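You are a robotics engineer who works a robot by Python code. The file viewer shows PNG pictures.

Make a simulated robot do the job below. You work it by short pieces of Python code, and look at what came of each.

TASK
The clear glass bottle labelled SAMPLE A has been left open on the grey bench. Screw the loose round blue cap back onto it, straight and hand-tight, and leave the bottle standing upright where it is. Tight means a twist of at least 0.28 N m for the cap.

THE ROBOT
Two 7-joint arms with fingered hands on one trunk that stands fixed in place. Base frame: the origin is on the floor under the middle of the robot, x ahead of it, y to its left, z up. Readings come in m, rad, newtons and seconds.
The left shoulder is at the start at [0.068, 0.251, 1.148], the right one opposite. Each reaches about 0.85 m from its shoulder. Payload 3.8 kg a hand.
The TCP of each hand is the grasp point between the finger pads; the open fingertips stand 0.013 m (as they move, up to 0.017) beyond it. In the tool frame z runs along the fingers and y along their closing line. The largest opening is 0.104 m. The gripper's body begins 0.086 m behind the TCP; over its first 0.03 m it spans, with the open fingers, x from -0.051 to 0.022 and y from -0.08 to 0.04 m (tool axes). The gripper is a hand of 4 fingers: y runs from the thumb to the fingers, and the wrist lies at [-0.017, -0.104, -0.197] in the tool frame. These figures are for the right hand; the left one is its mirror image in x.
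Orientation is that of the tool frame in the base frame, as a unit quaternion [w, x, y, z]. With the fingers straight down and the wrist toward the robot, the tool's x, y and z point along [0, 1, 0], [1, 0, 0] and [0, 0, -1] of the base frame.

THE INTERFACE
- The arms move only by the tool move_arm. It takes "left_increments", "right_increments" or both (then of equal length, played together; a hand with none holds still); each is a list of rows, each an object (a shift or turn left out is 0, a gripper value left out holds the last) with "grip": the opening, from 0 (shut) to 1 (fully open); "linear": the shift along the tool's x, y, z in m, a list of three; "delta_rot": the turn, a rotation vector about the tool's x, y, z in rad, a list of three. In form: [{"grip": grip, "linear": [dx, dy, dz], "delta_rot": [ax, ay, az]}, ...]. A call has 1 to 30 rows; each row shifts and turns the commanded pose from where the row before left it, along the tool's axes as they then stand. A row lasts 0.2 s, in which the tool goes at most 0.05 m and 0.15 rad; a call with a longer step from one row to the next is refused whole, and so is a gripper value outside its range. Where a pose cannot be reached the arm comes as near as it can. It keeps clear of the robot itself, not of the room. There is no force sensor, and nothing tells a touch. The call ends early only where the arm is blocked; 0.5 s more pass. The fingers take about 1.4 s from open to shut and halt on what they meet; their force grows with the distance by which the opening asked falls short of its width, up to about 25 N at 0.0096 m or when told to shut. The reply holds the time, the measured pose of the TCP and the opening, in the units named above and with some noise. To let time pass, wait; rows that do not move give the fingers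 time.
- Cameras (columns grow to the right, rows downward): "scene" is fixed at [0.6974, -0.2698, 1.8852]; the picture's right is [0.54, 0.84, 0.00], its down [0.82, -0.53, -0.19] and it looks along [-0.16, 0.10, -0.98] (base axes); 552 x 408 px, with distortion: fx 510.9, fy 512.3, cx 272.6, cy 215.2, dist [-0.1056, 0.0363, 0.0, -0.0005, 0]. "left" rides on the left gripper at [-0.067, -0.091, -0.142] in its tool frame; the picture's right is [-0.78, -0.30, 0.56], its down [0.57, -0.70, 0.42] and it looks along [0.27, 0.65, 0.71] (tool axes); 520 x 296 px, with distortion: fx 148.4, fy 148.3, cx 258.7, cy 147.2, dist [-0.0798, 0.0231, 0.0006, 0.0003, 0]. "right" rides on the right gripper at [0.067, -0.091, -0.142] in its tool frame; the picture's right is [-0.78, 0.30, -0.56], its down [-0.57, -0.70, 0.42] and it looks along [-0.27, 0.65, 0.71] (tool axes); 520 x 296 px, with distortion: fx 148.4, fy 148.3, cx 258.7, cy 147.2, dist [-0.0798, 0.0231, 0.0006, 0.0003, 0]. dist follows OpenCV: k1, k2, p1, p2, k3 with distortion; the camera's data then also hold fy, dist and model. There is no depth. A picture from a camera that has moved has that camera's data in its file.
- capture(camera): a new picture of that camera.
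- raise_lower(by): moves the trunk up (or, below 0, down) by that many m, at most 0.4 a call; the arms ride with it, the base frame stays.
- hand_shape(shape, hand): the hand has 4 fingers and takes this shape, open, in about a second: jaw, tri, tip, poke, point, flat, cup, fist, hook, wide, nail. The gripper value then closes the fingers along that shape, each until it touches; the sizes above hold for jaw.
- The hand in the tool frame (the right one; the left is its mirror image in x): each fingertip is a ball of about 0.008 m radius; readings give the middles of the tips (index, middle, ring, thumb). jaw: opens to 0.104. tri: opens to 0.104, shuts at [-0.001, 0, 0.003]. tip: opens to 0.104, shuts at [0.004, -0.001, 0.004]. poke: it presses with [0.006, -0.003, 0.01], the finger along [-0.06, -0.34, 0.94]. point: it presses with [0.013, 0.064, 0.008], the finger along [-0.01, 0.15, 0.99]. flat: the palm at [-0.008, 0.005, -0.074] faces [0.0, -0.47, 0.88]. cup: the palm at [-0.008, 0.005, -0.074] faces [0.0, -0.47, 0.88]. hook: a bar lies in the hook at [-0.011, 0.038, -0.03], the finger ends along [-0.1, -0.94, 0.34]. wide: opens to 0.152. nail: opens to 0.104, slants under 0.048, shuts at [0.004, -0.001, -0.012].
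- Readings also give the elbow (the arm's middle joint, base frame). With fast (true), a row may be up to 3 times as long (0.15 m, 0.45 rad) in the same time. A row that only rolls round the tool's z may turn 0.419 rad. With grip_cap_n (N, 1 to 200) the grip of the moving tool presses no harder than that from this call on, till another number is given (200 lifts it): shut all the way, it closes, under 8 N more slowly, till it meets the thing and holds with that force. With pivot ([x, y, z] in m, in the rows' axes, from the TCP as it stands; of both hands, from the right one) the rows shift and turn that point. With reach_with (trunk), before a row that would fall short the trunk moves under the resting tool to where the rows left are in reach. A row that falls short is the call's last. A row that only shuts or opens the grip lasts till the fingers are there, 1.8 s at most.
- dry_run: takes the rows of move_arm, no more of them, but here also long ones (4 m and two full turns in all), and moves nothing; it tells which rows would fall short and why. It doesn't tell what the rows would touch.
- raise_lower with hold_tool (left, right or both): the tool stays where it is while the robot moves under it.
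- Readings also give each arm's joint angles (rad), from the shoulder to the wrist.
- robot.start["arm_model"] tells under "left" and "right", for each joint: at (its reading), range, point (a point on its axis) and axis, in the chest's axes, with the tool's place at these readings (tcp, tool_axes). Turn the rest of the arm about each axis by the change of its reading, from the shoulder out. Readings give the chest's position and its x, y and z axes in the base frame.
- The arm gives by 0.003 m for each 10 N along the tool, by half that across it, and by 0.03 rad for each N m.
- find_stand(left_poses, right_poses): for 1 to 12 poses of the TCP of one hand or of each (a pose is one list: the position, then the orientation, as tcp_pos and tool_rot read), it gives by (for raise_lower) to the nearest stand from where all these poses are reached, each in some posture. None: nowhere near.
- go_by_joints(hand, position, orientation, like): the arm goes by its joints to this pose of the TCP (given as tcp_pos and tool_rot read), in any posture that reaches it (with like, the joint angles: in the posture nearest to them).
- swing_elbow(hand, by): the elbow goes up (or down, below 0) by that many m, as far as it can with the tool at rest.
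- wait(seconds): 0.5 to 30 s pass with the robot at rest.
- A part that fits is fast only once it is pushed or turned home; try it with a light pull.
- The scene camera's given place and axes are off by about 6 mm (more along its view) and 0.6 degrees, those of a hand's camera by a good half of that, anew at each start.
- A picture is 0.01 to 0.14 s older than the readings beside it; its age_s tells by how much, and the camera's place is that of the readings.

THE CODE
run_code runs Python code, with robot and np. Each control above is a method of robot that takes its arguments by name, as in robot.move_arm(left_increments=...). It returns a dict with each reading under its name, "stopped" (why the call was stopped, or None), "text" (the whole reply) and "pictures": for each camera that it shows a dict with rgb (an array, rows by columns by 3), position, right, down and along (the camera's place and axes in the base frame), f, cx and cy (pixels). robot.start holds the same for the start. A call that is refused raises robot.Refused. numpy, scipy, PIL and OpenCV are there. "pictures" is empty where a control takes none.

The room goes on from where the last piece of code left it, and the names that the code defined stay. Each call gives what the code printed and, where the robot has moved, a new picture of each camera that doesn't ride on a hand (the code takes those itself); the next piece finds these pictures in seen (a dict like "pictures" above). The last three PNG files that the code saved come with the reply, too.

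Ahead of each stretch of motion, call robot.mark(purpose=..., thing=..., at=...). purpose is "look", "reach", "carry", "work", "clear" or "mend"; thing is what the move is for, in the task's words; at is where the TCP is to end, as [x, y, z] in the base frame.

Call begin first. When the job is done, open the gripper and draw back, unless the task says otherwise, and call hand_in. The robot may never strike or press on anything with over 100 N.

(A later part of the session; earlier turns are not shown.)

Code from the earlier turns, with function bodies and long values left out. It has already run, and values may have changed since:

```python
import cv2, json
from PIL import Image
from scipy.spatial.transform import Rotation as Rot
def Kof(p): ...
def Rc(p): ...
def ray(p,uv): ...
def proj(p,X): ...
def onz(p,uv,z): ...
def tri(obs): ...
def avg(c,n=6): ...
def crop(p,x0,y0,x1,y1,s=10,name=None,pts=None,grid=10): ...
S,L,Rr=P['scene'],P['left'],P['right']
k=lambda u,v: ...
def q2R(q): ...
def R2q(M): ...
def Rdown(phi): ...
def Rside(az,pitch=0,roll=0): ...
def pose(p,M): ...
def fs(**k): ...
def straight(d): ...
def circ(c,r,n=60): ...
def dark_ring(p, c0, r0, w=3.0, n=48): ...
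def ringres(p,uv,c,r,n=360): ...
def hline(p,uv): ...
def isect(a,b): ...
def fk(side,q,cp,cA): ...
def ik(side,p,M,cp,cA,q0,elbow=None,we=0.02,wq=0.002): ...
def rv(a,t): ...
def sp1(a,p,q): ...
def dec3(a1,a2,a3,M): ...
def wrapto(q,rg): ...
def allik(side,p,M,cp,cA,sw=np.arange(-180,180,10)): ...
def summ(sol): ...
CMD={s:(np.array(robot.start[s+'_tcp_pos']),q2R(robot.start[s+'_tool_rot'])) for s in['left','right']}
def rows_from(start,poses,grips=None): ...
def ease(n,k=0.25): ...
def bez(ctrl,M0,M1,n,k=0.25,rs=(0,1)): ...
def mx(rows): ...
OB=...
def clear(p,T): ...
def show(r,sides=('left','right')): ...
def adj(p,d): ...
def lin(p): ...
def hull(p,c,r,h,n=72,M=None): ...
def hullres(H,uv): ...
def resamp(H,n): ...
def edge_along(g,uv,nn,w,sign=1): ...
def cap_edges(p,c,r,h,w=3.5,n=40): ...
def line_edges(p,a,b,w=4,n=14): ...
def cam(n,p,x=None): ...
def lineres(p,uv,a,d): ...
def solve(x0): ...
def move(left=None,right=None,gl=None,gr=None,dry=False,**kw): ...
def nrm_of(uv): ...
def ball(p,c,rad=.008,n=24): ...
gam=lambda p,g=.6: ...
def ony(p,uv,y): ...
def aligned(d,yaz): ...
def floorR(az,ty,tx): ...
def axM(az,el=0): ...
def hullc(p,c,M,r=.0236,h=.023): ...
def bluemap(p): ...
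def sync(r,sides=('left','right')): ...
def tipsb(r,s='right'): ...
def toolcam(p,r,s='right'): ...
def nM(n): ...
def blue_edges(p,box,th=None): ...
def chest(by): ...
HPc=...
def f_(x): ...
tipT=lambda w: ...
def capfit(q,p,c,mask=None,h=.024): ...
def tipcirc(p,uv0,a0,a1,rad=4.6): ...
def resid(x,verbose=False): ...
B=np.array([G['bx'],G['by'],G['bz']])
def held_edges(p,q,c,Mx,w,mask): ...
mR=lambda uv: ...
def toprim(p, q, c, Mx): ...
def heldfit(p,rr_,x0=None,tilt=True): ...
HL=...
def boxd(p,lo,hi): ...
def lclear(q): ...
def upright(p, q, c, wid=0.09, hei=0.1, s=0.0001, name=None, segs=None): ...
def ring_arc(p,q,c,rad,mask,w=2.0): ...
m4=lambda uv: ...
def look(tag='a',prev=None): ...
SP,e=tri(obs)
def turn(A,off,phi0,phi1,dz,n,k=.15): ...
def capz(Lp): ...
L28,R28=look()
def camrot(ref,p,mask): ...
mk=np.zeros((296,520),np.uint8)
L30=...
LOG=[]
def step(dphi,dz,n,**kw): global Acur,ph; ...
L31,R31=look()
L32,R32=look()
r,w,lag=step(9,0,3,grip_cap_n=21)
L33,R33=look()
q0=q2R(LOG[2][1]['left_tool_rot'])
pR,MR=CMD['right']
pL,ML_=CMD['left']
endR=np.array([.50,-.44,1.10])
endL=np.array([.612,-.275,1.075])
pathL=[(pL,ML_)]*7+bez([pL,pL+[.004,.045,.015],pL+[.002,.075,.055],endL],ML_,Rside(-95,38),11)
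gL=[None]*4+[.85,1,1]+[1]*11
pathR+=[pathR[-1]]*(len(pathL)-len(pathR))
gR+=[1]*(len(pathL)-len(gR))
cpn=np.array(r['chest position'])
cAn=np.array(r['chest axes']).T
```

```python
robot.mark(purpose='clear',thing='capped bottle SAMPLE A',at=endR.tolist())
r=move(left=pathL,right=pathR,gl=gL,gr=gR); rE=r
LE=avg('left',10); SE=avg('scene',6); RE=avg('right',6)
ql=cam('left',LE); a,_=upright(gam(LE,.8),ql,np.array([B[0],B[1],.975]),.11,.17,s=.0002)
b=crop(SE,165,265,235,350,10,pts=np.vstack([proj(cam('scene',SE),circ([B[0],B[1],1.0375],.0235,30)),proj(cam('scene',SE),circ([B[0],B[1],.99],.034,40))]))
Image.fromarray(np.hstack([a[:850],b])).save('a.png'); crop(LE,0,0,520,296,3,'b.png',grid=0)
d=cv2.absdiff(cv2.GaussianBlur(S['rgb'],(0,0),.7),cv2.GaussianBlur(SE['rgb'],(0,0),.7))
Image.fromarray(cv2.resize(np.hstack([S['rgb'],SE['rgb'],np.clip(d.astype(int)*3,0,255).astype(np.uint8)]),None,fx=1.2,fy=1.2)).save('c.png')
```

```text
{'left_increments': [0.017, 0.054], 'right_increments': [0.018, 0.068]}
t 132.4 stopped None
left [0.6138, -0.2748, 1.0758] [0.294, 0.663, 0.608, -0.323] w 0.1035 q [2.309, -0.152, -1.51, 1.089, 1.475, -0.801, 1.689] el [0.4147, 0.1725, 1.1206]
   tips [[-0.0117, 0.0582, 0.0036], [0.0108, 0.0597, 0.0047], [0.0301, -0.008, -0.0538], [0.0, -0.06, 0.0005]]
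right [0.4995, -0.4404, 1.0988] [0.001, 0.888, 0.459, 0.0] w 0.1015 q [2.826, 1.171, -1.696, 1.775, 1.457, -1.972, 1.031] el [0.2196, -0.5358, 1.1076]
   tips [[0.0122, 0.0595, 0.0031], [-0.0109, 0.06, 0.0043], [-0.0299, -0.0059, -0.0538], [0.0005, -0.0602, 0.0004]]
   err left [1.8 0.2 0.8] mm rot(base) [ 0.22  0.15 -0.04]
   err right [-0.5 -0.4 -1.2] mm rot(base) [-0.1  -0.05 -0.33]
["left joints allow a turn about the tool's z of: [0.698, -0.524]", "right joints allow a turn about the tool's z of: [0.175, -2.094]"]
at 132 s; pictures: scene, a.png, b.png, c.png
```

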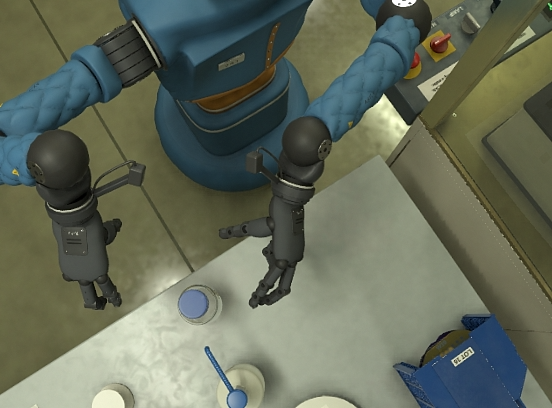

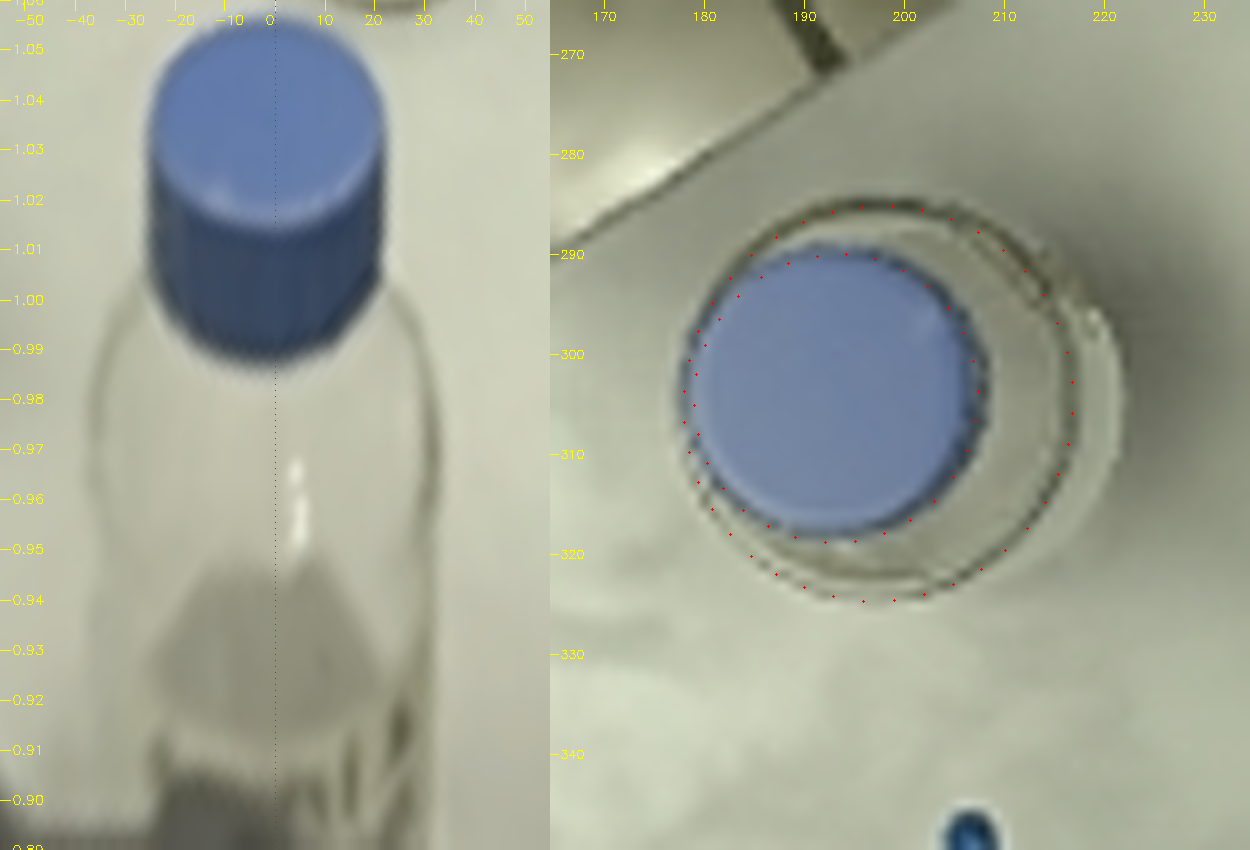

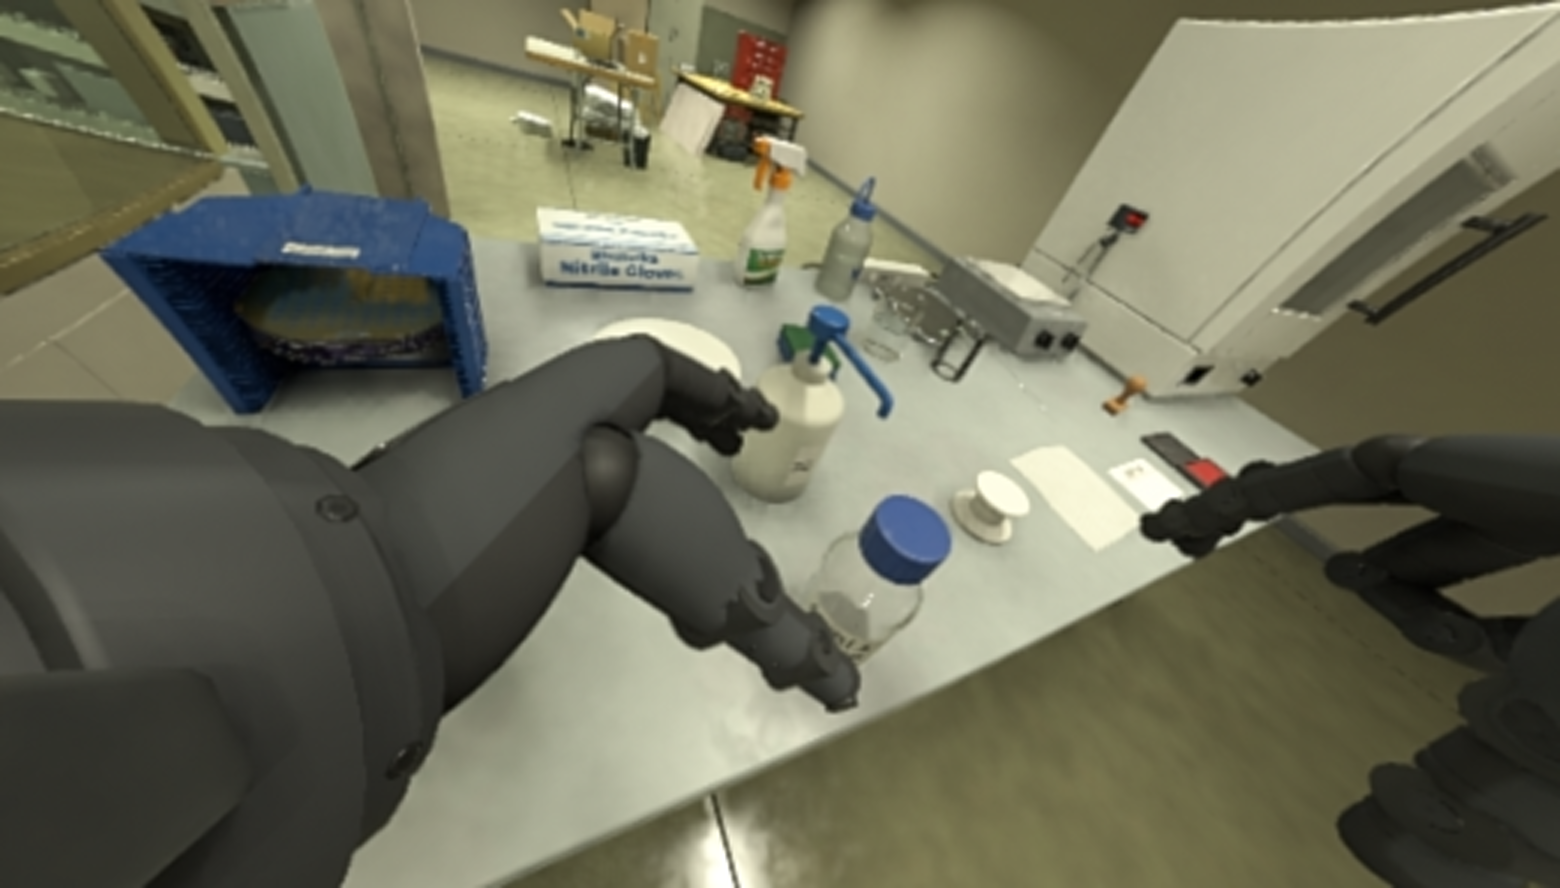

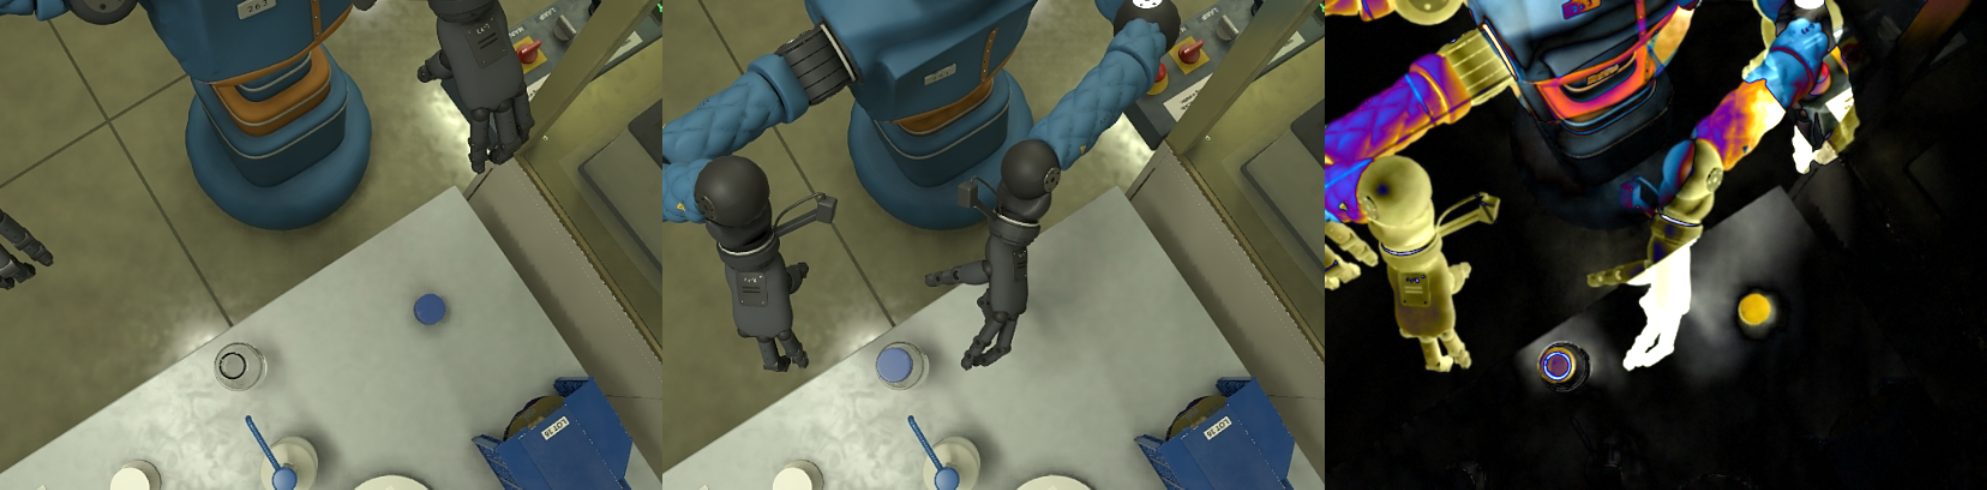

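Request:
hand_in()

```text
Handed in.
```

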